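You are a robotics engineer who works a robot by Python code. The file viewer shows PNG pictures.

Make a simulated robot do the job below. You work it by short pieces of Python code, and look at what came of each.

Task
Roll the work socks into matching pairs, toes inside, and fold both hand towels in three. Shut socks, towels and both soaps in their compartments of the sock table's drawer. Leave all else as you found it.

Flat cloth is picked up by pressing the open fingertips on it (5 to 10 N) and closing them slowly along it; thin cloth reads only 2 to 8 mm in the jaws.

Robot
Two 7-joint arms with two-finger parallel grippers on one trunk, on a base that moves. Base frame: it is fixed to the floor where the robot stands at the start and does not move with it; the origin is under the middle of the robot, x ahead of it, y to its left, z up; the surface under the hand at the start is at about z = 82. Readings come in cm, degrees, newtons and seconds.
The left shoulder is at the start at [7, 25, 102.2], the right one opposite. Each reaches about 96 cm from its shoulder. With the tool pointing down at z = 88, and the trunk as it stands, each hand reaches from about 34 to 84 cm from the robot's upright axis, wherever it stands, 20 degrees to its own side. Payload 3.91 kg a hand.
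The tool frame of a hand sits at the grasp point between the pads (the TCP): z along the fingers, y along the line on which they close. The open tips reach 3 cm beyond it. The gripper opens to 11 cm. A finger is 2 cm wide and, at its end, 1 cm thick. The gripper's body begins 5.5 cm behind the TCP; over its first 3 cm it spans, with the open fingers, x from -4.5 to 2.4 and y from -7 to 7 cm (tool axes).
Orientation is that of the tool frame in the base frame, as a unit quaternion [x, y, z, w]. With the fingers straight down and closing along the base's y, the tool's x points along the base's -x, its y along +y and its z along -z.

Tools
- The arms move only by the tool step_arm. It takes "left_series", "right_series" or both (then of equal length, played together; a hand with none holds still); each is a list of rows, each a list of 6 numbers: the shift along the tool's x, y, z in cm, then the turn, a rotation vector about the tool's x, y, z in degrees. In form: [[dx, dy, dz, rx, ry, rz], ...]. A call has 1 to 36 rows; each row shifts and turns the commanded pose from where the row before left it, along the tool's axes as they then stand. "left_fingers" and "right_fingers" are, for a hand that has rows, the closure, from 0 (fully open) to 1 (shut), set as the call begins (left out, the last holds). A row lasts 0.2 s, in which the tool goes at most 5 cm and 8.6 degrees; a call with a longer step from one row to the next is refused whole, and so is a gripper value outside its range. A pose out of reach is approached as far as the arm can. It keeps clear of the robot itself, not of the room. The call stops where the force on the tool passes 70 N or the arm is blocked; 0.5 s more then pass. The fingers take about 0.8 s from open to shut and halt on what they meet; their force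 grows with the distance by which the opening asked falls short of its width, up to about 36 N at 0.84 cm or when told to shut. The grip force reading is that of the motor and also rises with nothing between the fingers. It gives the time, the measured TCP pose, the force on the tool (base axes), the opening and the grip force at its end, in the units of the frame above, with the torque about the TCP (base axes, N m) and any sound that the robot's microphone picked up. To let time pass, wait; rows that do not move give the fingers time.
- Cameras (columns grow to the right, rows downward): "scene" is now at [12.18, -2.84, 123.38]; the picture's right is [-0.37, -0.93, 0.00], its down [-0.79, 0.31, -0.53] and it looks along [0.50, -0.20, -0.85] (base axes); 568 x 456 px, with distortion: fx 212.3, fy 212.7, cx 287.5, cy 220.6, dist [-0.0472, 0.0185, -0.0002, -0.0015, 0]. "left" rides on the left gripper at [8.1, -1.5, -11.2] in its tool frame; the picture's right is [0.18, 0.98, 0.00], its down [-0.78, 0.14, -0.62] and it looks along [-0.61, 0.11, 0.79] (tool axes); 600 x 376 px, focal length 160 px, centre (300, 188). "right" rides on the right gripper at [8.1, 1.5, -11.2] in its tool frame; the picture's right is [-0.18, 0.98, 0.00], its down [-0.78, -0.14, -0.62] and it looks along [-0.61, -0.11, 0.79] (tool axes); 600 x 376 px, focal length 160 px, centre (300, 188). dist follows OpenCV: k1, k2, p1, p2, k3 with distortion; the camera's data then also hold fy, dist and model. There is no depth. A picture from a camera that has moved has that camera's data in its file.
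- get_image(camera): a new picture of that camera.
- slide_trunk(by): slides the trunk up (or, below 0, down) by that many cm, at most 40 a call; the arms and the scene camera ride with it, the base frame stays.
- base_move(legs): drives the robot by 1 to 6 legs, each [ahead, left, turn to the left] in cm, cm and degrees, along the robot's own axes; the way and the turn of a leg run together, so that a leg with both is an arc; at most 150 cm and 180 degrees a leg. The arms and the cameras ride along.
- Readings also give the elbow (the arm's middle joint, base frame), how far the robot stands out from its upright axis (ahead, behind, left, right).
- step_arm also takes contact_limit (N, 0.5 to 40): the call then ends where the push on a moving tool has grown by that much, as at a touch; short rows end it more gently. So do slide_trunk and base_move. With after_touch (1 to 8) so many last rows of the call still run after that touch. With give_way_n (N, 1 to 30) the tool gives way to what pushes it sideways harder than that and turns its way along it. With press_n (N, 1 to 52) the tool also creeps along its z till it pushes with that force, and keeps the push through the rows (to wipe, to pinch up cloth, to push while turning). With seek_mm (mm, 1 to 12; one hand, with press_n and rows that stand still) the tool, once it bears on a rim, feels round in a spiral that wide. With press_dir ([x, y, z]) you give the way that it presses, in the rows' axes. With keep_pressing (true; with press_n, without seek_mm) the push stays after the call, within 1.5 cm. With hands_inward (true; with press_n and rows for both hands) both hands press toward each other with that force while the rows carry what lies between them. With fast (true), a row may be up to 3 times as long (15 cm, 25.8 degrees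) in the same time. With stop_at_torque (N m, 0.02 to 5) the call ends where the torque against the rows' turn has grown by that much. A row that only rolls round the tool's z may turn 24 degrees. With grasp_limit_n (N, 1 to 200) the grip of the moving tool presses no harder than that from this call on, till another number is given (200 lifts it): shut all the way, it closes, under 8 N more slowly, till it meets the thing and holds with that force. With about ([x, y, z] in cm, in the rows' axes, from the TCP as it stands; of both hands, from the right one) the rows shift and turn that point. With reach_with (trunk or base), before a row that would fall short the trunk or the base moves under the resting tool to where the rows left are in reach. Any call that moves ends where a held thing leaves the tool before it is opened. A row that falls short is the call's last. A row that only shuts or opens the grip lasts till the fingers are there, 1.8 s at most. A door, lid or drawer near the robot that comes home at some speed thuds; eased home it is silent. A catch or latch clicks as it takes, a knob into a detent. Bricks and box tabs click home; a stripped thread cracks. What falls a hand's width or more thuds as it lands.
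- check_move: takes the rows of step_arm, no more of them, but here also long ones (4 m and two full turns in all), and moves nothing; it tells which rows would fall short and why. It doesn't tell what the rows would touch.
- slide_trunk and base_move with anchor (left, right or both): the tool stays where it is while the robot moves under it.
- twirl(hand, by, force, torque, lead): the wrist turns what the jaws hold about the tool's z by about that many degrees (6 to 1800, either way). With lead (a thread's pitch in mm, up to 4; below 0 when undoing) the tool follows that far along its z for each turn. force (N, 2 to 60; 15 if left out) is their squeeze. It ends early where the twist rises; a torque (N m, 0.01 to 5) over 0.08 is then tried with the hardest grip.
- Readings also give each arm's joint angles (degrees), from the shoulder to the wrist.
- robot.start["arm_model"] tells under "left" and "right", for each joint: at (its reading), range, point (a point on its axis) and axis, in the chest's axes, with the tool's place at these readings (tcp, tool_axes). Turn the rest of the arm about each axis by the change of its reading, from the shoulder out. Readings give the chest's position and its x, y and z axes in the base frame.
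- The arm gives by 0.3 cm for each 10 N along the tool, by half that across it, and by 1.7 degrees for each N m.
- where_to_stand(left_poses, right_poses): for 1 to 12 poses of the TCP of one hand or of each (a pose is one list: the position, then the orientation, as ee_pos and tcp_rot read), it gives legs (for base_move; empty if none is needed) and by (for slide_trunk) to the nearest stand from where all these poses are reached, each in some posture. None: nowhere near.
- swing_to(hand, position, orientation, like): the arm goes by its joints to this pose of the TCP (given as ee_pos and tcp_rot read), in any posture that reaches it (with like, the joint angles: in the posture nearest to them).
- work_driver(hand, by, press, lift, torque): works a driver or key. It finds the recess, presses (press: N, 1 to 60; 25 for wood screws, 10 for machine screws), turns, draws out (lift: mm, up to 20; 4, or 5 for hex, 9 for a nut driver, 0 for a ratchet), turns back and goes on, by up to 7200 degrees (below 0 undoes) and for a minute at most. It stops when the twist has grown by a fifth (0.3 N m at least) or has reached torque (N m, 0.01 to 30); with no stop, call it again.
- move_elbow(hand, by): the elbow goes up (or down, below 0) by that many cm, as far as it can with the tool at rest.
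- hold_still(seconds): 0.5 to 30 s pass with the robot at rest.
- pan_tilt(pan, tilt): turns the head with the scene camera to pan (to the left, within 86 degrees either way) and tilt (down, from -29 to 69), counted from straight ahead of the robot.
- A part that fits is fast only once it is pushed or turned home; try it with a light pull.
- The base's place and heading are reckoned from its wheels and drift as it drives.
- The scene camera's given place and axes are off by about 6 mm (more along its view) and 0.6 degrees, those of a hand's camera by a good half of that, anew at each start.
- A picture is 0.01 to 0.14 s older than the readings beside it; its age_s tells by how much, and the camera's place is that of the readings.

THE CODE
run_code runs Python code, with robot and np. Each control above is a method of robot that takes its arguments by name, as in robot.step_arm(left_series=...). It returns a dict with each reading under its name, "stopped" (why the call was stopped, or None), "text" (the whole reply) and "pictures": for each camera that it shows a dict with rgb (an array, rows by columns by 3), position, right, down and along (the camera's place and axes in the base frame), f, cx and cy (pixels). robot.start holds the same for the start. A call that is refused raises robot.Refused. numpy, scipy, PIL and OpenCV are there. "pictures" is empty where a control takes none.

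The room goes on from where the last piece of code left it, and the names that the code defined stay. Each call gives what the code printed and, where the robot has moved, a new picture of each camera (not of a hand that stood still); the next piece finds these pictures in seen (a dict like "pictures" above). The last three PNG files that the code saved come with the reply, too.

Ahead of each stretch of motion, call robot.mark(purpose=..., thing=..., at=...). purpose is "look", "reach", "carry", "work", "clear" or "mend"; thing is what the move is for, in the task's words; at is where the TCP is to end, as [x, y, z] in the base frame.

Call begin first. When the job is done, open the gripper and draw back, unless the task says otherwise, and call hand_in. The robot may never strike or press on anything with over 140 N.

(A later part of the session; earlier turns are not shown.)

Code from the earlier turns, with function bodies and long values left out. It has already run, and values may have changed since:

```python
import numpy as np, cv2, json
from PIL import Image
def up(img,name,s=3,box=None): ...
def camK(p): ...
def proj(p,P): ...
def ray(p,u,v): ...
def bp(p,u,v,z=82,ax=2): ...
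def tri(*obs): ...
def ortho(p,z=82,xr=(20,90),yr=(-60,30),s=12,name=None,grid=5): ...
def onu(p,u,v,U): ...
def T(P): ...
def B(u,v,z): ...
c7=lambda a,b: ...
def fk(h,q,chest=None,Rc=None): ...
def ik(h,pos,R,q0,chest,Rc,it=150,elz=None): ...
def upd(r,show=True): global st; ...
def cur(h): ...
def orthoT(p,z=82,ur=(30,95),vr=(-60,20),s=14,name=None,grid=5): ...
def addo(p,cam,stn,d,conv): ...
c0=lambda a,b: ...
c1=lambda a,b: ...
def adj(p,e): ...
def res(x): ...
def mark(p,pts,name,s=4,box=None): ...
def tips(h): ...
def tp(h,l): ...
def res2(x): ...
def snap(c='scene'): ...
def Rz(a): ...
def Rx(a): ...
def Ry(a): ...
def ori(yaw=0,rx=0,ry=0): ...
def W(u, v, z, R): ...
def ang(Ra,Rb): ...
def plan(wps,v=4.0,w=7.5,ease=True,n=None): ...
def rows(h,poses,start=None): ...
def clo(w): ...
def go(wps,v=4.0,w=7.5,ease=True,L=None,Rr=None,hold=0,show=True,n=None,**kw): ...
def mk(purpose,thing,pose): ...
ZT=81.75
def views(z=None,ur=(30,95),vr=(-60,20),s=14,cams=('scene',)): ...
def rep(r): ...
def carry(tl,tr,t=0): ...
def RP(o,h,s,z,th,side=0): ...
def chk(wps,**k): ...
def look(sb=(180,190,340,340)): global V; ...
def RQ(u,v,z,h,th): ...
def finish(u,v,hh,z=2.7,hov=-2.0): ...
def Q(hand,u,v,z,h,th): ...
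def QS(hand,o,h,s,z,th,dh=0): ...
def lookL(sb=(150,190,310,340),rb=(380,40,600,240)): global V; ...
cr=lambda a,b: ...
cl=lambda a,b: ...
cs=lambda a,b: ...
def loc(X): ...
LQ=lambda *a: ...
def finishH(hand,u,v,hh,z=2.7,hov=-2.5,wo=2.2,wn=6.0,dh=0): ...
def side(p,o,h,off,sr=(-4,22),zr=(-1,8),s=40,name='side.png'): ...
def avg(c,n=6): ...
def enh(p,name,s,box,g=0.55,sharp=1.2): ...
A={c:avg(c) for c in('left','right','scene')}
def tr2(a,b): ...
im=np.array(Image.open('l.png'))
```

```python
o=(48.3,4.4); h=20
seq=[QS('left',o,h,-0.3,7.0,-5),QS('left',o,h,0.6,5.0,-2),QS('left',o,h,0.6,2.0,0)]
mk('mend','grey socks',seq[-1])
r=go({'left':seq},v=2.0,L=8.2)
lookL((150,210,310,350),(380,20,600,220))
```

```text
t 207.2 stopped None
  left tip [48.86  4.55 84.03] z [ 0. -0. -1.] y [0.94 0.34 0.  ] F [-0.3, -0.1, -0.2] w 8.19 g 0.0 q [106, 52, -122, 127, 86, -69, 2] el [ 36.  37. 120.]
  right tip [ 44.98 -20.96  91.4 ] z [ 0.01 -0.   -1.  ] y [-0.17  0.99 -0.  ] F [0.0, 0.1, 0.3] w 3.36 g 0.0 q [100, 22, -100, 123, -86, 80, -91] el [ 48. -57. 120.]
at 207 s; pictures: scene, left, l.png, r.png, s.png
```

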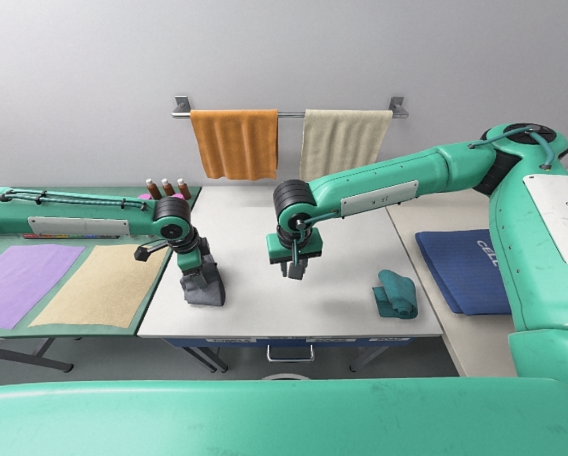

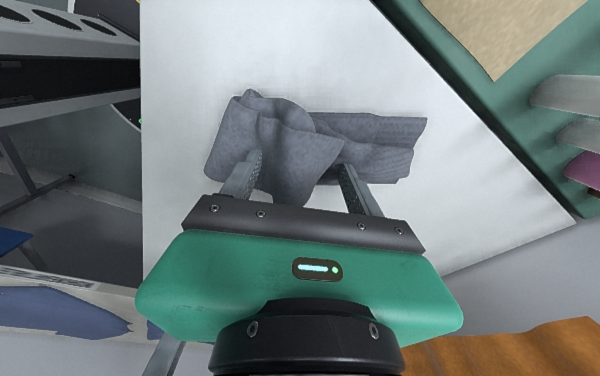

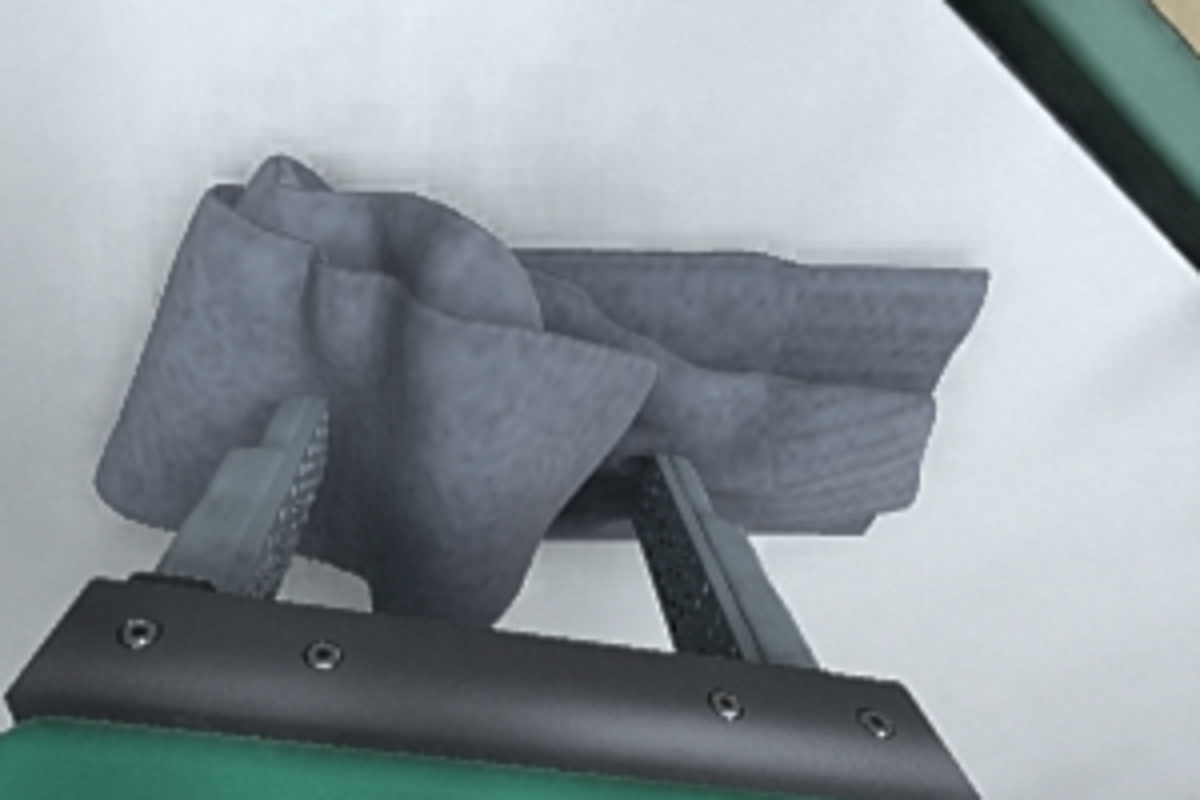

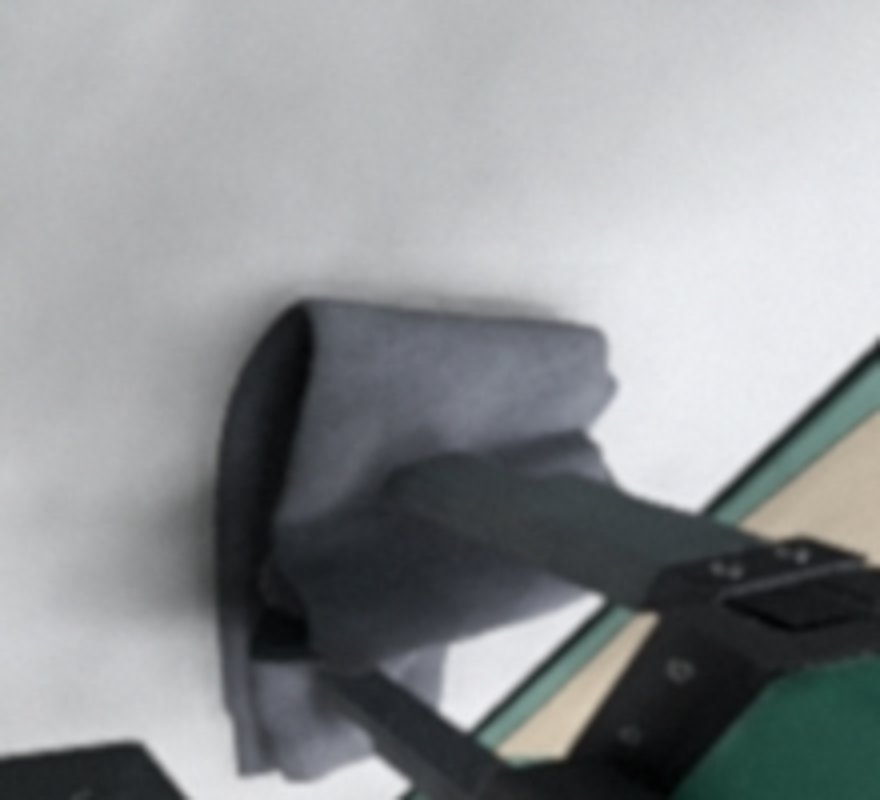

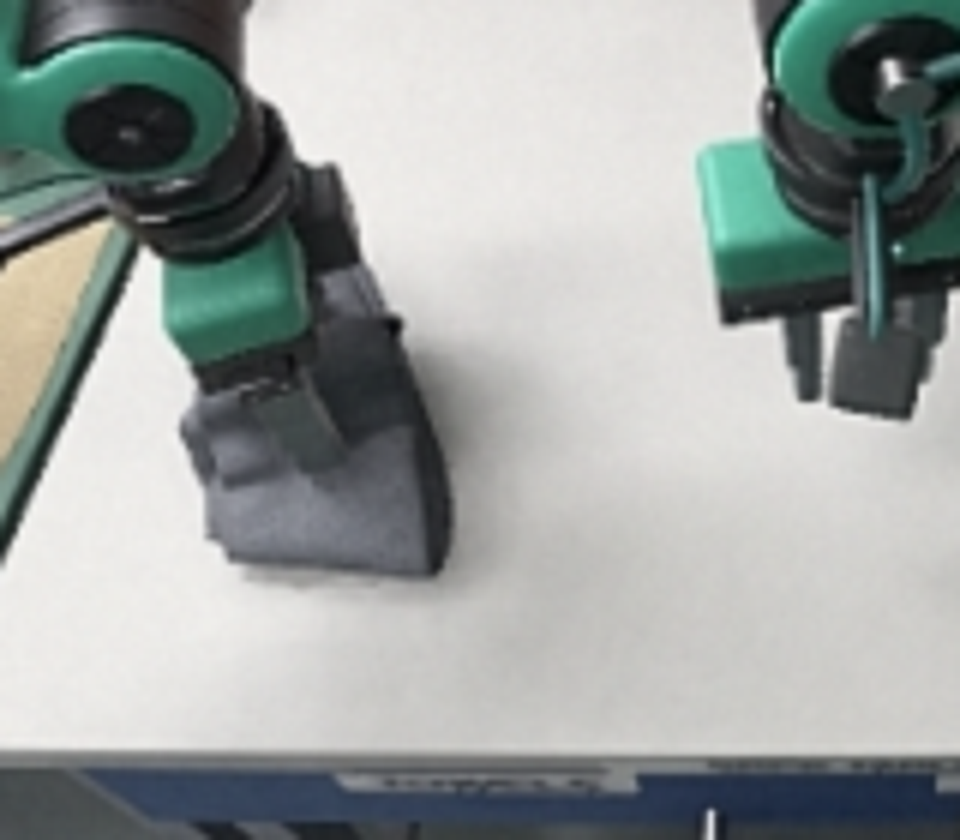

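```python
A2={c:avg(c) for c in('left','right')}
for nme,a,b in[('crease left',(840,318),(655,368)),('inner corner',(330,88),(280,155)),('inner meets outer',(715,258),(543,330)),('cuff',(1222,158),(988,270))]:
    x=tri((A['left'],255+a[0]/7-.5,75+a[1]/7-.5),(A2['left'],180+b[0]/4-.5,50+b[1]/4-.5)); print(nme,T(x[0]).round(1),x[1])
enh(A2['left'],'l.png',8,(240,80,400,215),0.6,0.6); enh(A2['right'],'r.png',9,(425,125,535,220),0.45,1.0)
```

```text
crease left [50.7  8.7 84.6] [0.01, 0.01]
inner corner [41.8  7.8 82.1] [0.03, 0.03]
inner meets outer [47.9  8.5 85.2] [0.16, 0.16]
cuff [57.3 14.1 82.1] [0.06, 0.06]
at 207 s; pictures: l.png, r.png
```

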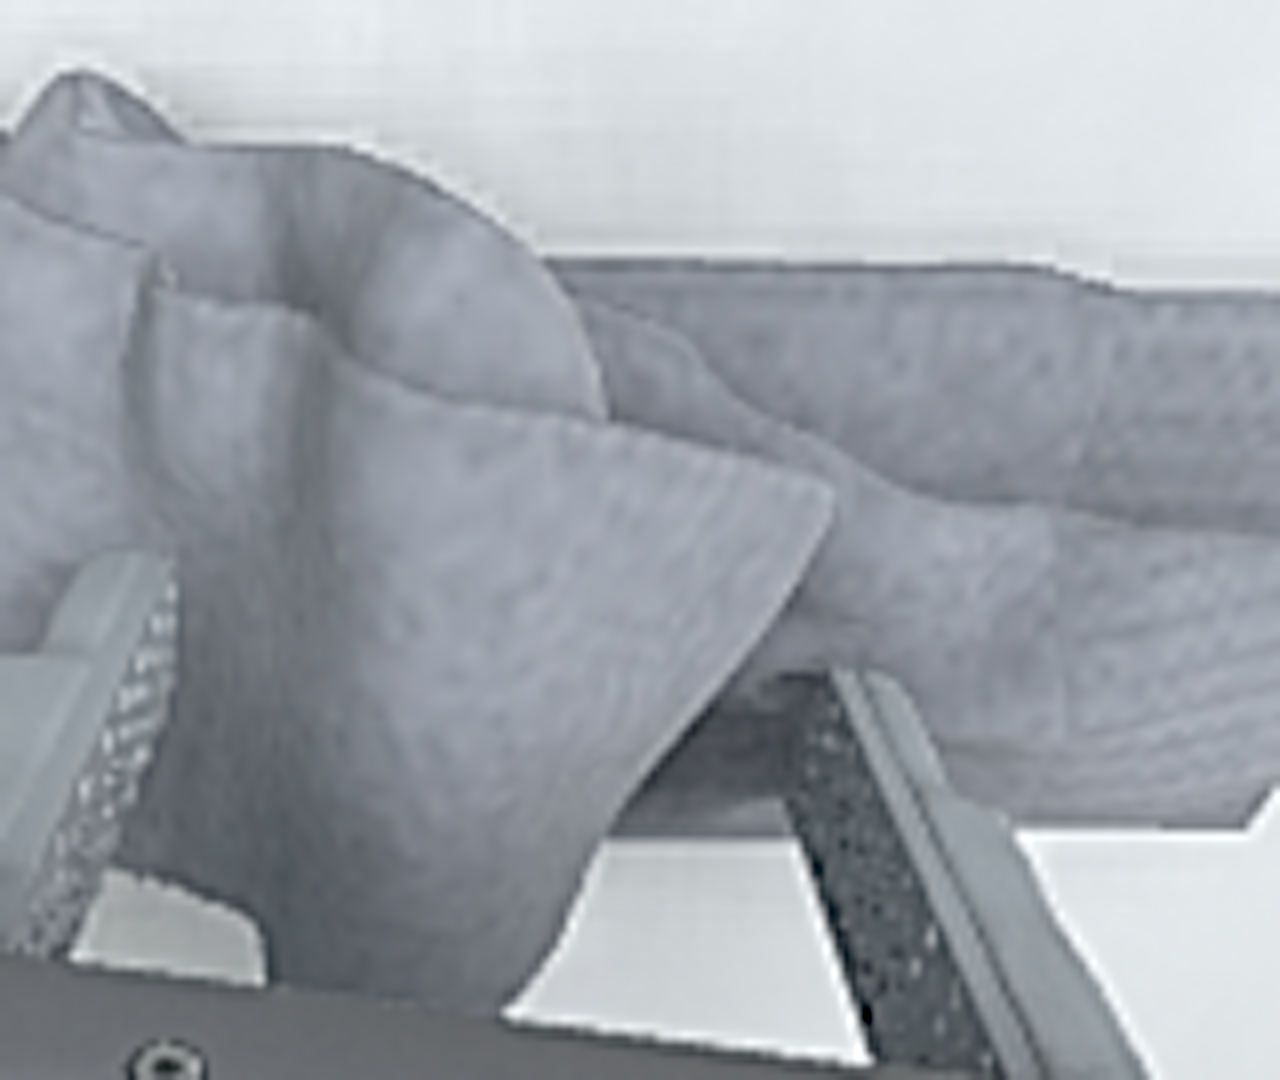

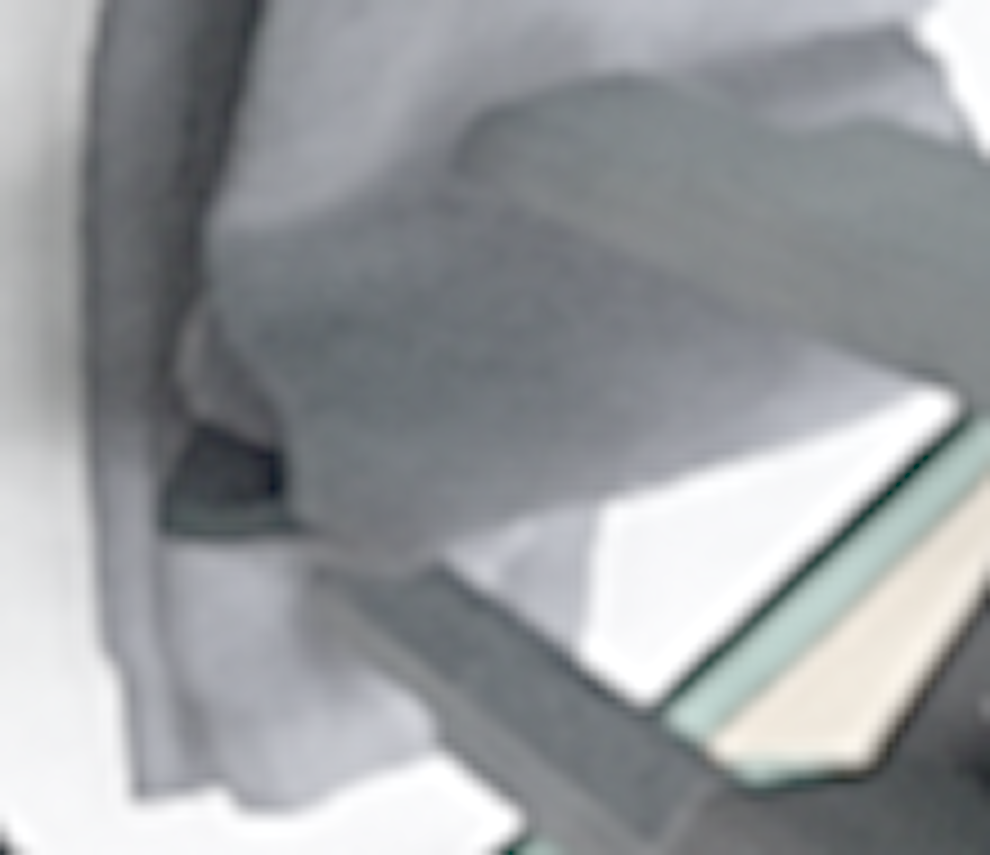

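```python
p=QS('left',o,h,0.0,2.4,-5); mk('mend','grey socks',p)
r=go({'left':[p]},n=3,hold=4,L=0)
lookL((150,210,310,350),(380,20,600,220))
```

```text
t 209.1 stopped None
  left tip [48.26  4.45 84.43] z [ 0.08  0.03 -1.  ] y [0.94 0.34 0.09] F [-0.1, 0.2, -0.2] w 4.58 g 0.6 q [106, 52, -122, 131, 79, -70, 8] el [ 36.  37. 120.]
  right tip [ 44.98 -20.96  91.4 ] z [ 0.01 -0.   -1.  ] y [-0.17  0.99 -0.  ] F [0.2, 0.3, 0.0] w 3.36 g 0.0 q [100, 22, -100, 123, -86, 80, -91] el [ 48. -57. 120.]
at 209 s; pictures: scene, left, l.png, r.png, s.png
```

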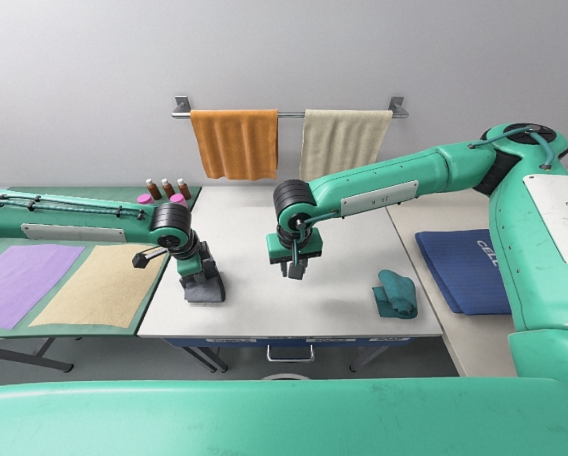

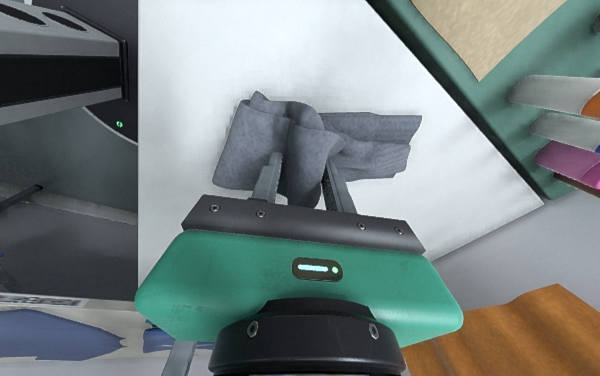

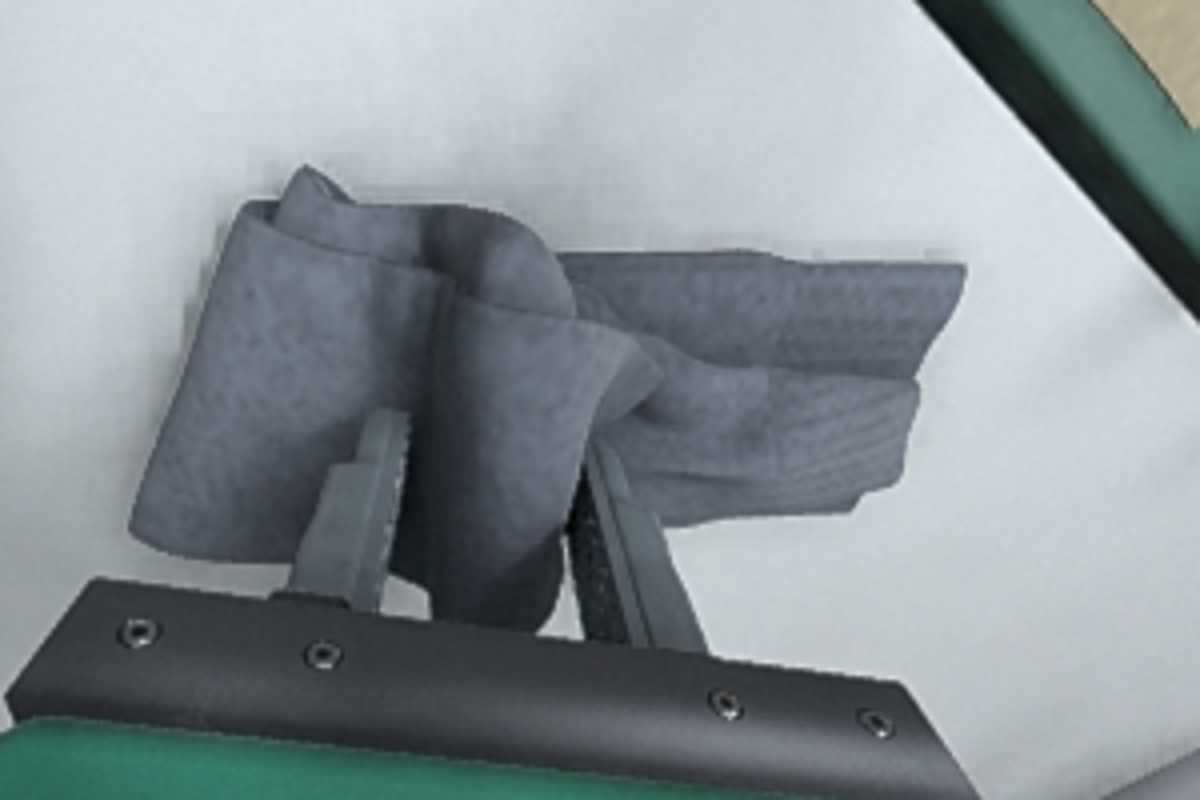

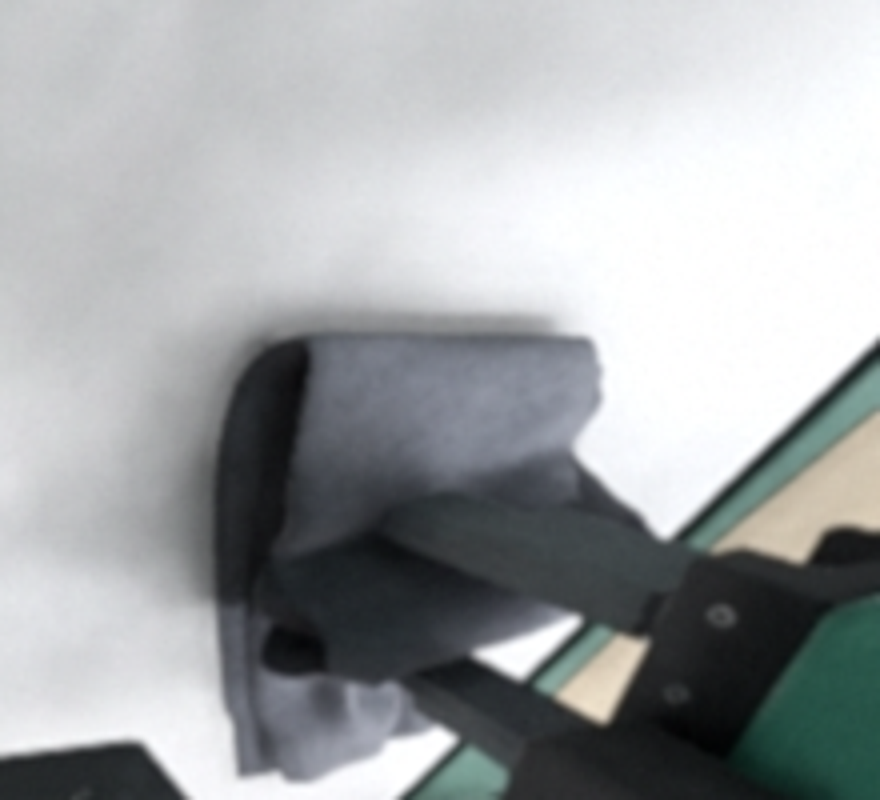

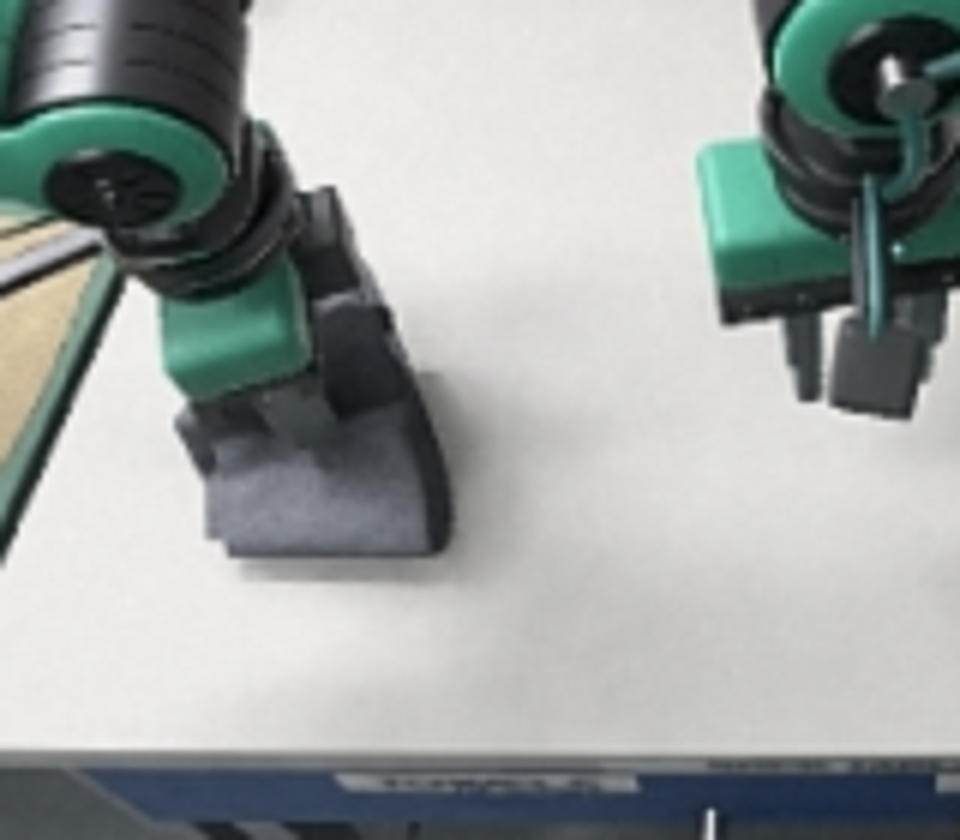

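```python
r=upd(robot.hold_still(seconds=0.5))
A={c:avg(c) for c in('left','right')}
enh(A['left'],'l.png',7,(205,75,430,215),0.65,0.6); enh(A['right'],'r.png',9,(425,95,545,220),0.45,1.0)
```

```text
t 209.8 stopped None
  left tip [48.31  4.4  84.43] z [ 0.08  0.03 -1.  ] y [0.94 0.34 0.09] F [-0.3, 0.1, 0.2] w 3.0 g 1.5 q [106, 52, -122, 131, 79, -70, 8] el [ 36.  37. 120.]
  right tip [ 44.98 -20.97  91.4 ] z [ 0.01 -0.   -1.  ] y [-0.17  0.99 -0.  ] F [0.2, 0.0, 0.1] w 3.36 g 0.1 q [100, 22, -100, 123, -86, 80, -91] el [ 48. -57. 120.]
at 211 s; pictures: scene, left, l.png, r.png
```

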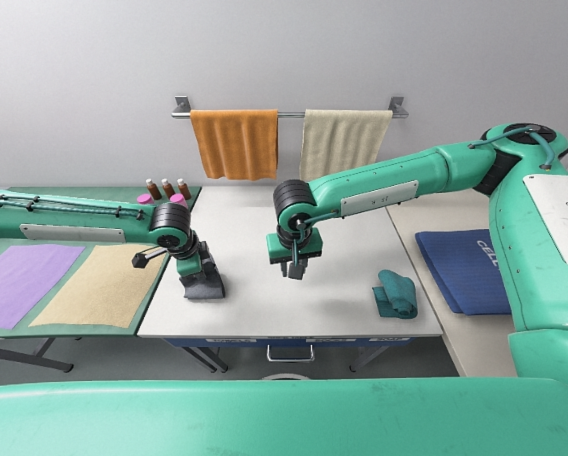

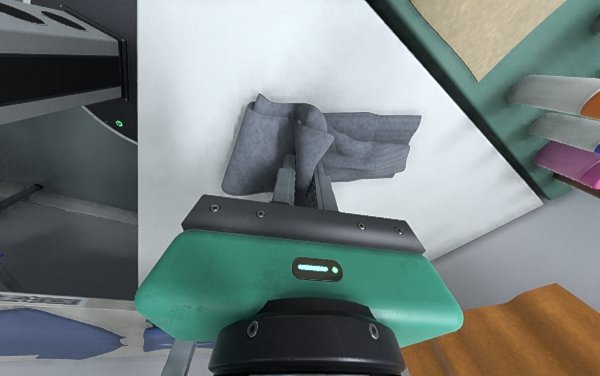

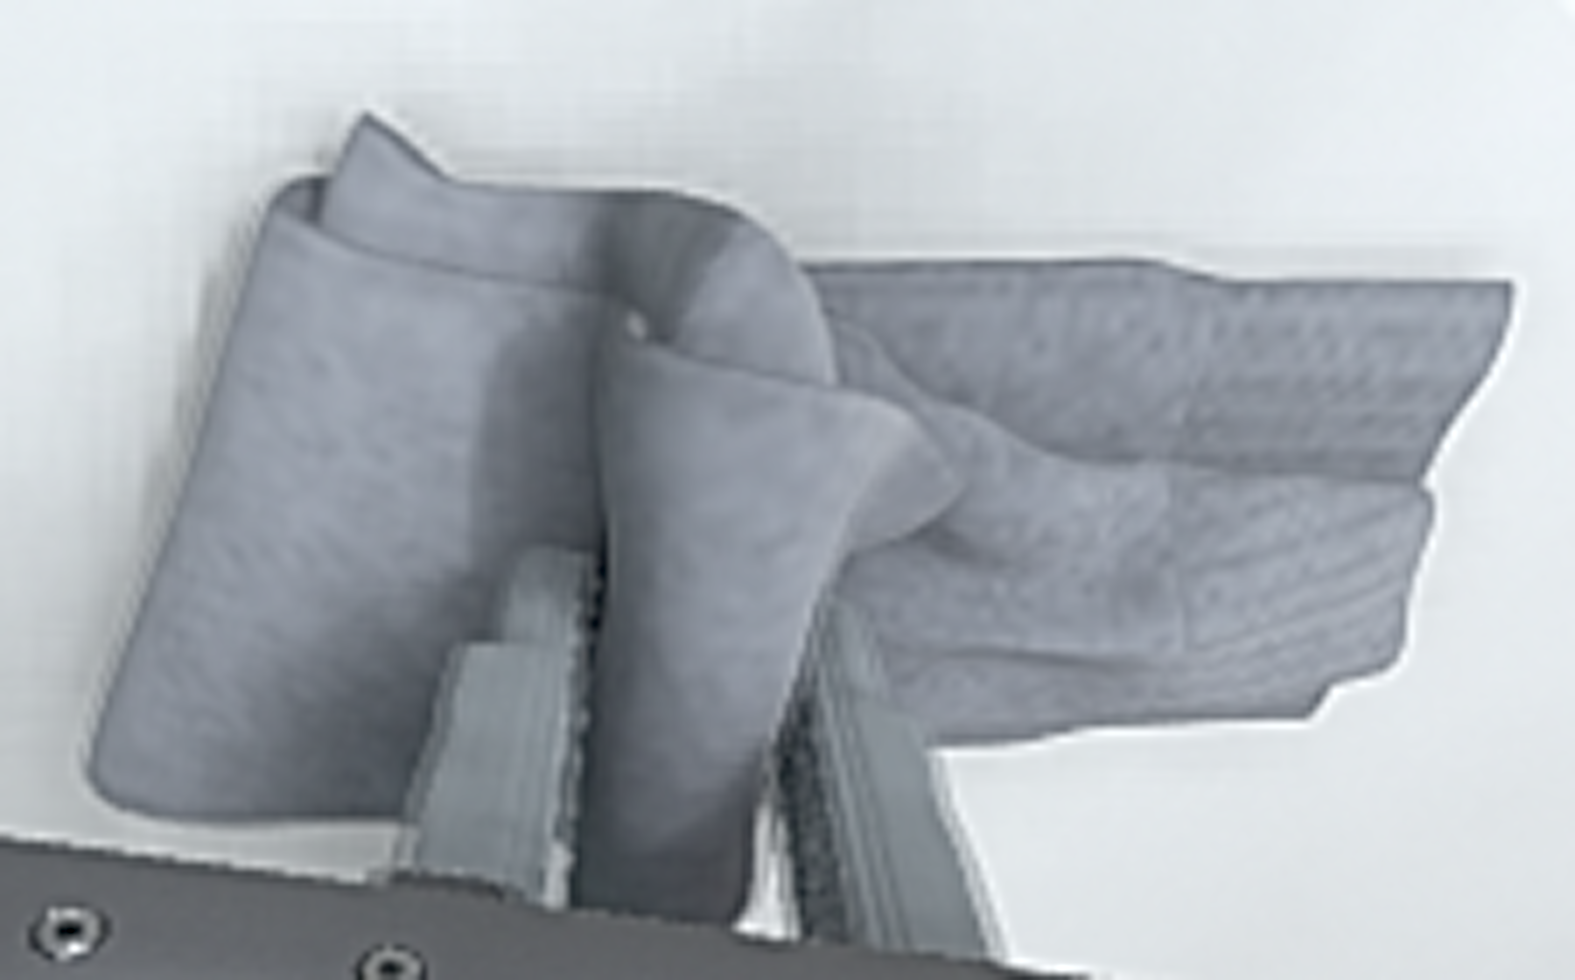

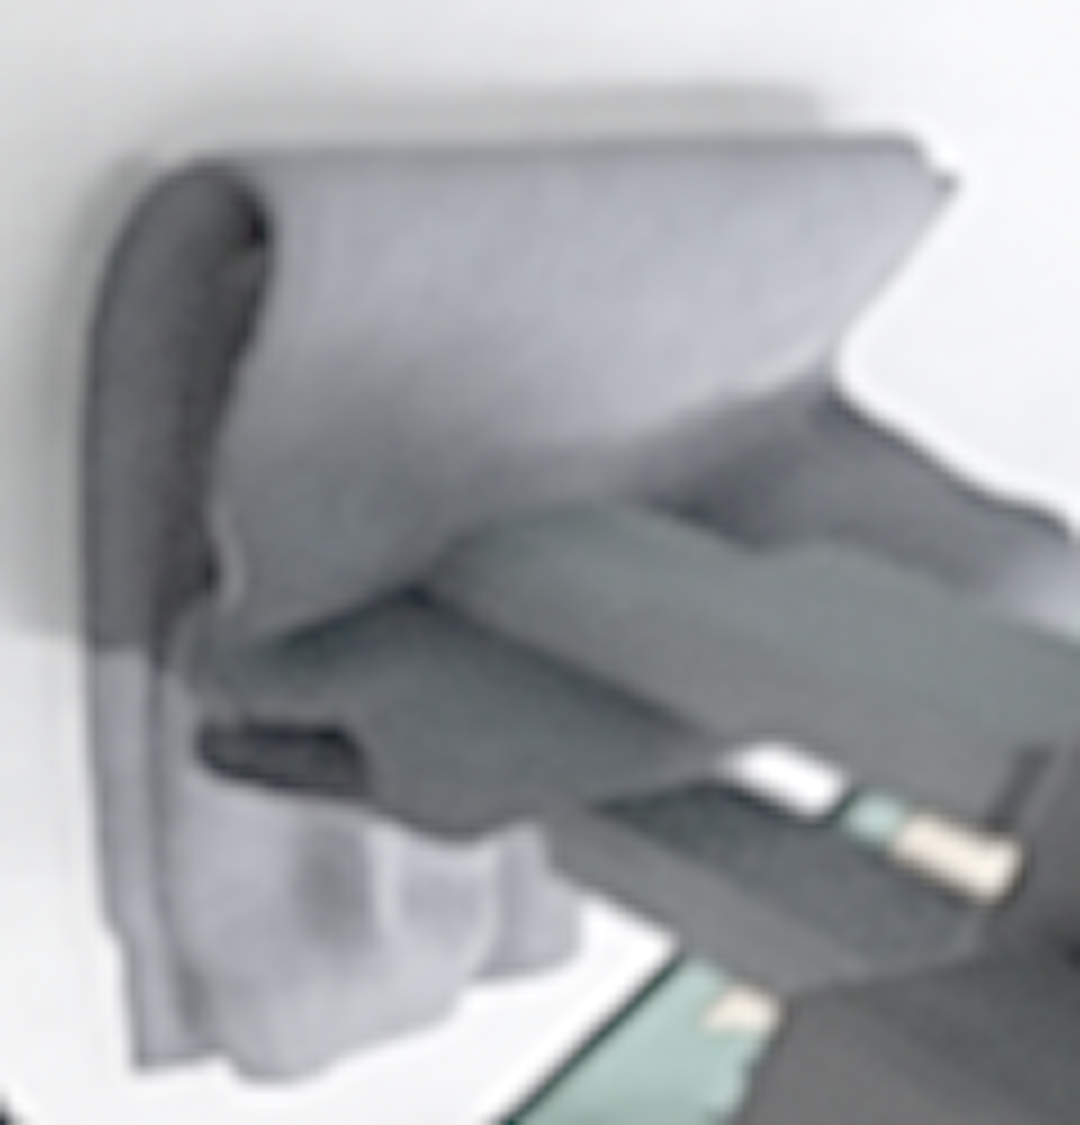

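```python
seq=[QS('left',o,h,-0.8,3.7,0),QS('left',o,h,-4.0,4.1,12,2),QS('left',o,h,-7.0,3.9,26,4)]
mk('work','grey socks',seq[-1])
r=go({'left':seq},v=1.8,w=6)
A={c:avg(c,3) for c in('left','right')}
enh(A['left'],'l.png',5,(205,75,480,230),0.65,0.6); enh(A['right'],'r.png',7,(415,45,565,200),0.5,1.0)
```

```text
t 212.2 stopped None
  left tip [41.66  2.01 85.87] z [-0.4  -0.18 -0.9 ] y [ 0.82  0.36 -0.44] F [-0.2, -0.4, 0.9] w 0.86 g 14.2 q [102, 54, -118, 124, 113, -72, -6] el [ 35.  38. 118.]
  right tip [ 44.99 -20.95  91.4 ] z [ 0.01 -0.   -1.  ] y [-0.17  0.99 -0.  ] F [0.1, 0.2, 0.1] w 3.36 g 0.1 q [100, 22, -100, 123, -86, 80, -91] el [ 48. -57. 120.]
at 212 s; pictures: scene, left, l.png, r.png
```

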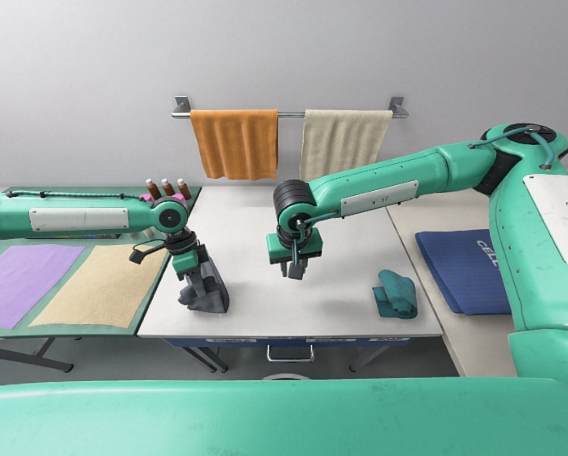

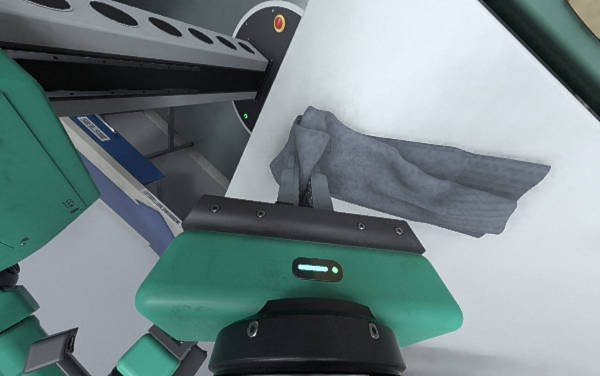

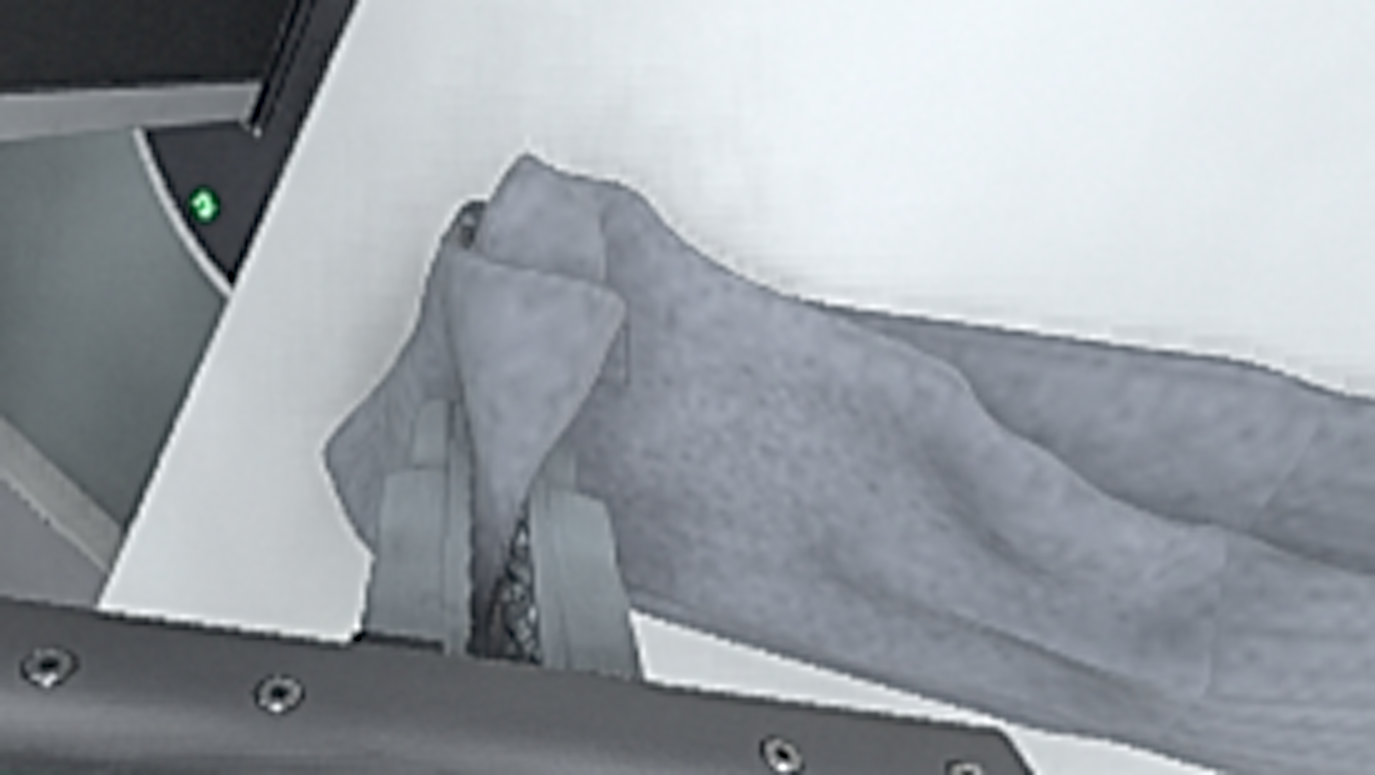

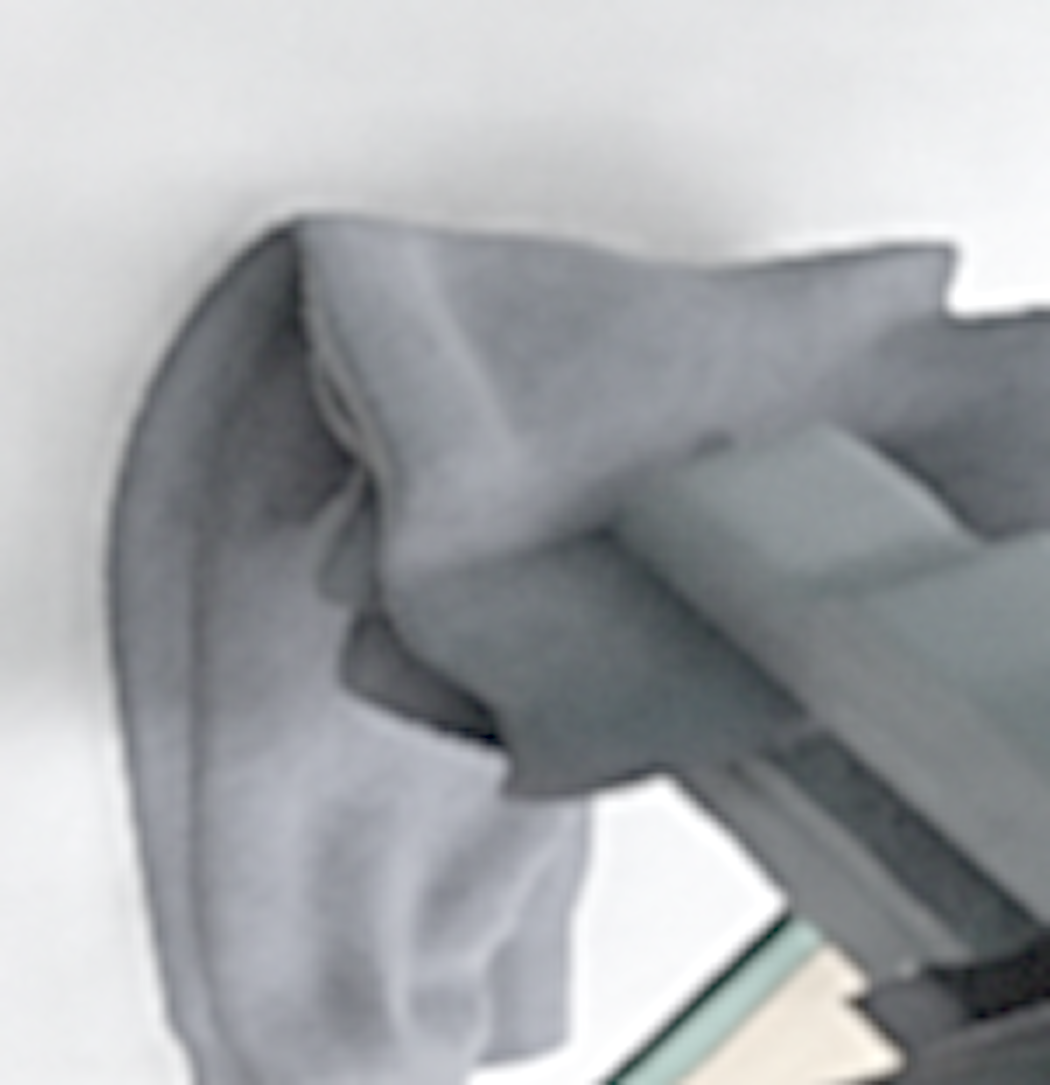

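```python
seq=[Q('left',42.0,1.7,3.0,25,40),Q('left',43.3,2.0,2.2,26,55)]
mk('work','grey socks',seq[-1])
r=go({'left':seq},v=1.2,w=6)
A={c:avg(c,3) for c in('left','right')}
enh(A['left'],'l.png',5,(205,75,480,230),0.65,0.6); enh(A['right'],'r.png',7,(415,45,565,200),0.5,1.0)
```

```text
t 214.0 stopped None
  left tip [43.3   2.03 84.19] z [-0.74 -0.36 -0.57] y [ 0.52  0.25 -0.82] F [-0.1, -0.7, 1.5] w 0.84 g 13.8 q [90, 51, -115, 103, 138, -83, -26] el [ 38.  36. 113.]
  right tip [ 44.97 -20.96  91.4 ] z [ 0.01 -0.   -1.  ] y [-0.17  0.99 -0.  ] F [0.0, 0.1, 0.2] w 3.36 g 0.0 q [100, 22, -100, 123, -86, 80, -91] el [ 48. -57. 120.]
at 214 s; pictures: scene, left, l.png, r.png
```

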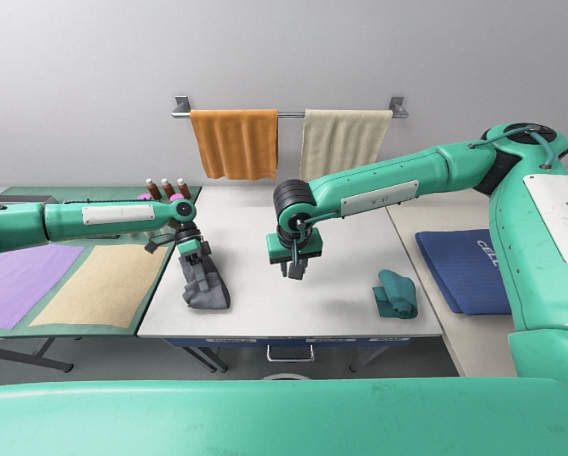

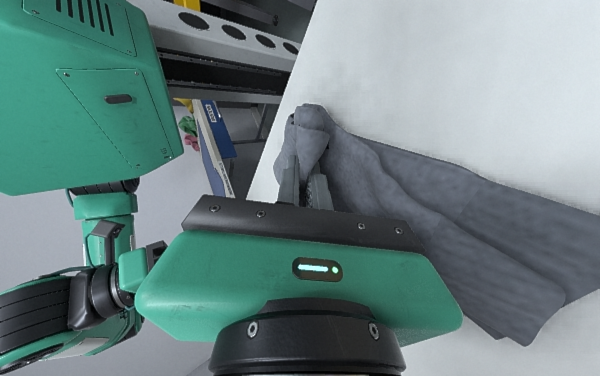

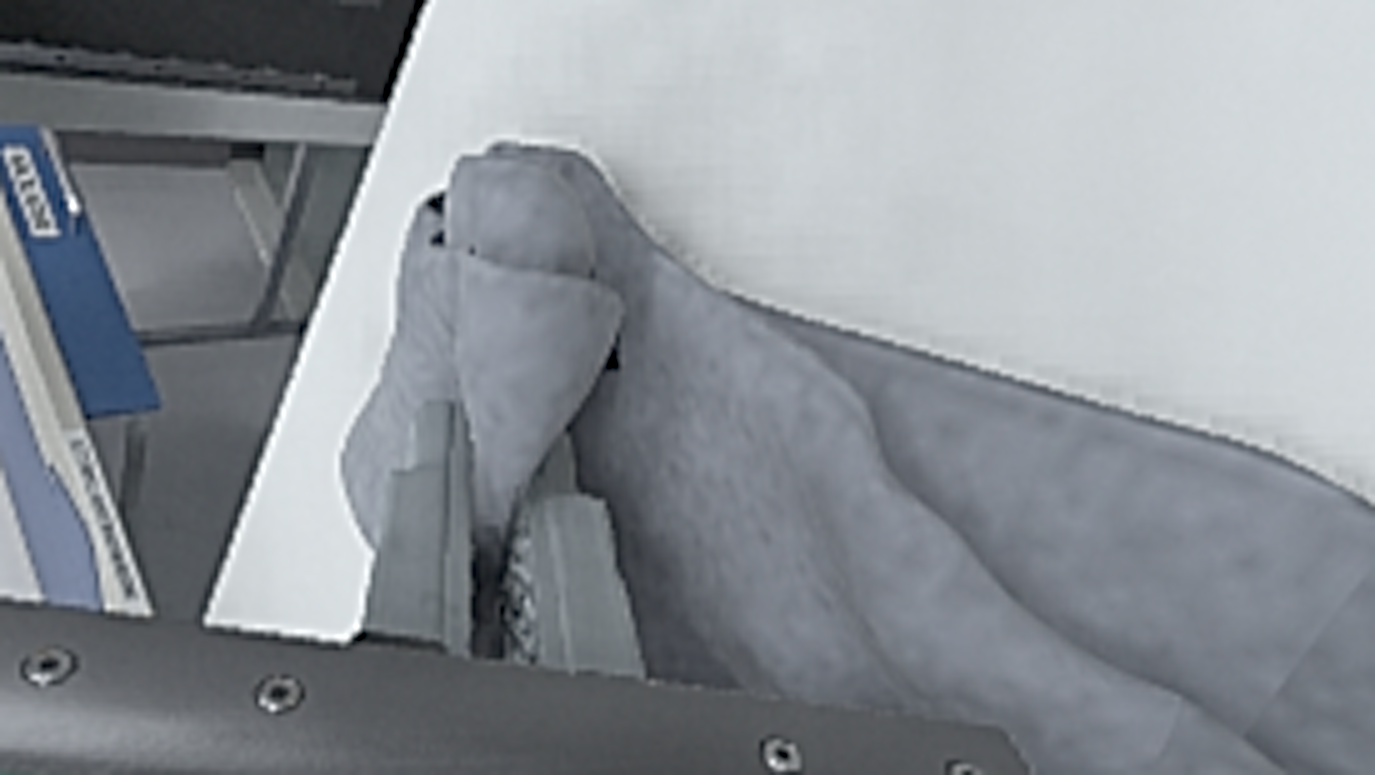

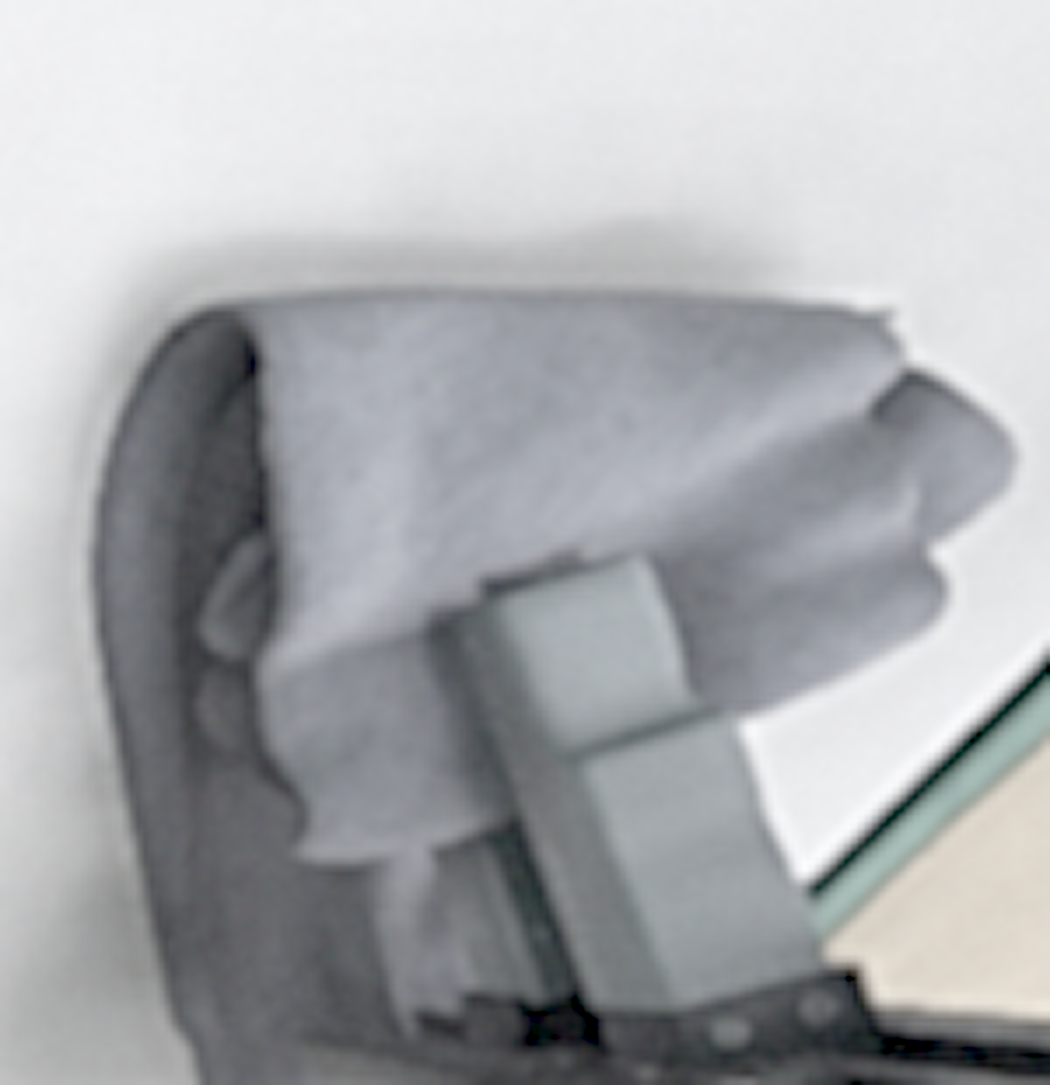

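```python
o=(43.3,2.0); h=26
q=lambda s,z,th,dh=0:QS('left',o,h,s,z,th,dh)
mk('clear','grey socks',q(4.4,4.0,50))
go({'left':[q(0.1,2.7,55)]},n=2,hold=1,L=2.6,show=False)
go({'left':[q(2.4,2.9,55),q(4.0,3.7,52),q(4.6,5.8,42)]},v=1.5,ease=False,show=False)
seq=[q(3.5,7.8,22),q(0.5,7.3,-6)]; mk('reach','grey socks',seq[-1])
r=go({'left':seq},v=2.5,L=7.0)
A={c:avg(c,3) for c in('left','right')}
enh(A['left'],'l.png',6,(225,55,450,200),0.65,0.6); enh(A['right'],'r.png',7,(415,65,565,220),0.5,1.0); orthoT(A['left'],ZT+2.0,(34,66),(-8,16),28,'o2.png',2)
```

```text
t 218.3 stopped None
  left tip [43.68  2.2  89.35] z [ 0.1   0.05 -0.99] y [0.89 0.44 0.11] F [-0.4, -0.1, -0.2] w 6.97 g 0.0 q [113, 50, -120, 139, 84, -74, 23] el [ 36.  36. 123.]
  right tip [ 44.99 -20.99  91.4 ] z [ 0.01 -0.   -1.  ] y [-0.17  0.99 -0.  ] F [0.2, 0.2, 0.2] w 3.36 g 0.1 q [100, 22, -100, 123, -86, 80, -91] el [ 48. -57. 120.]
at 218 s; pictures: scene, left, l.png, r.png, o2.png
```

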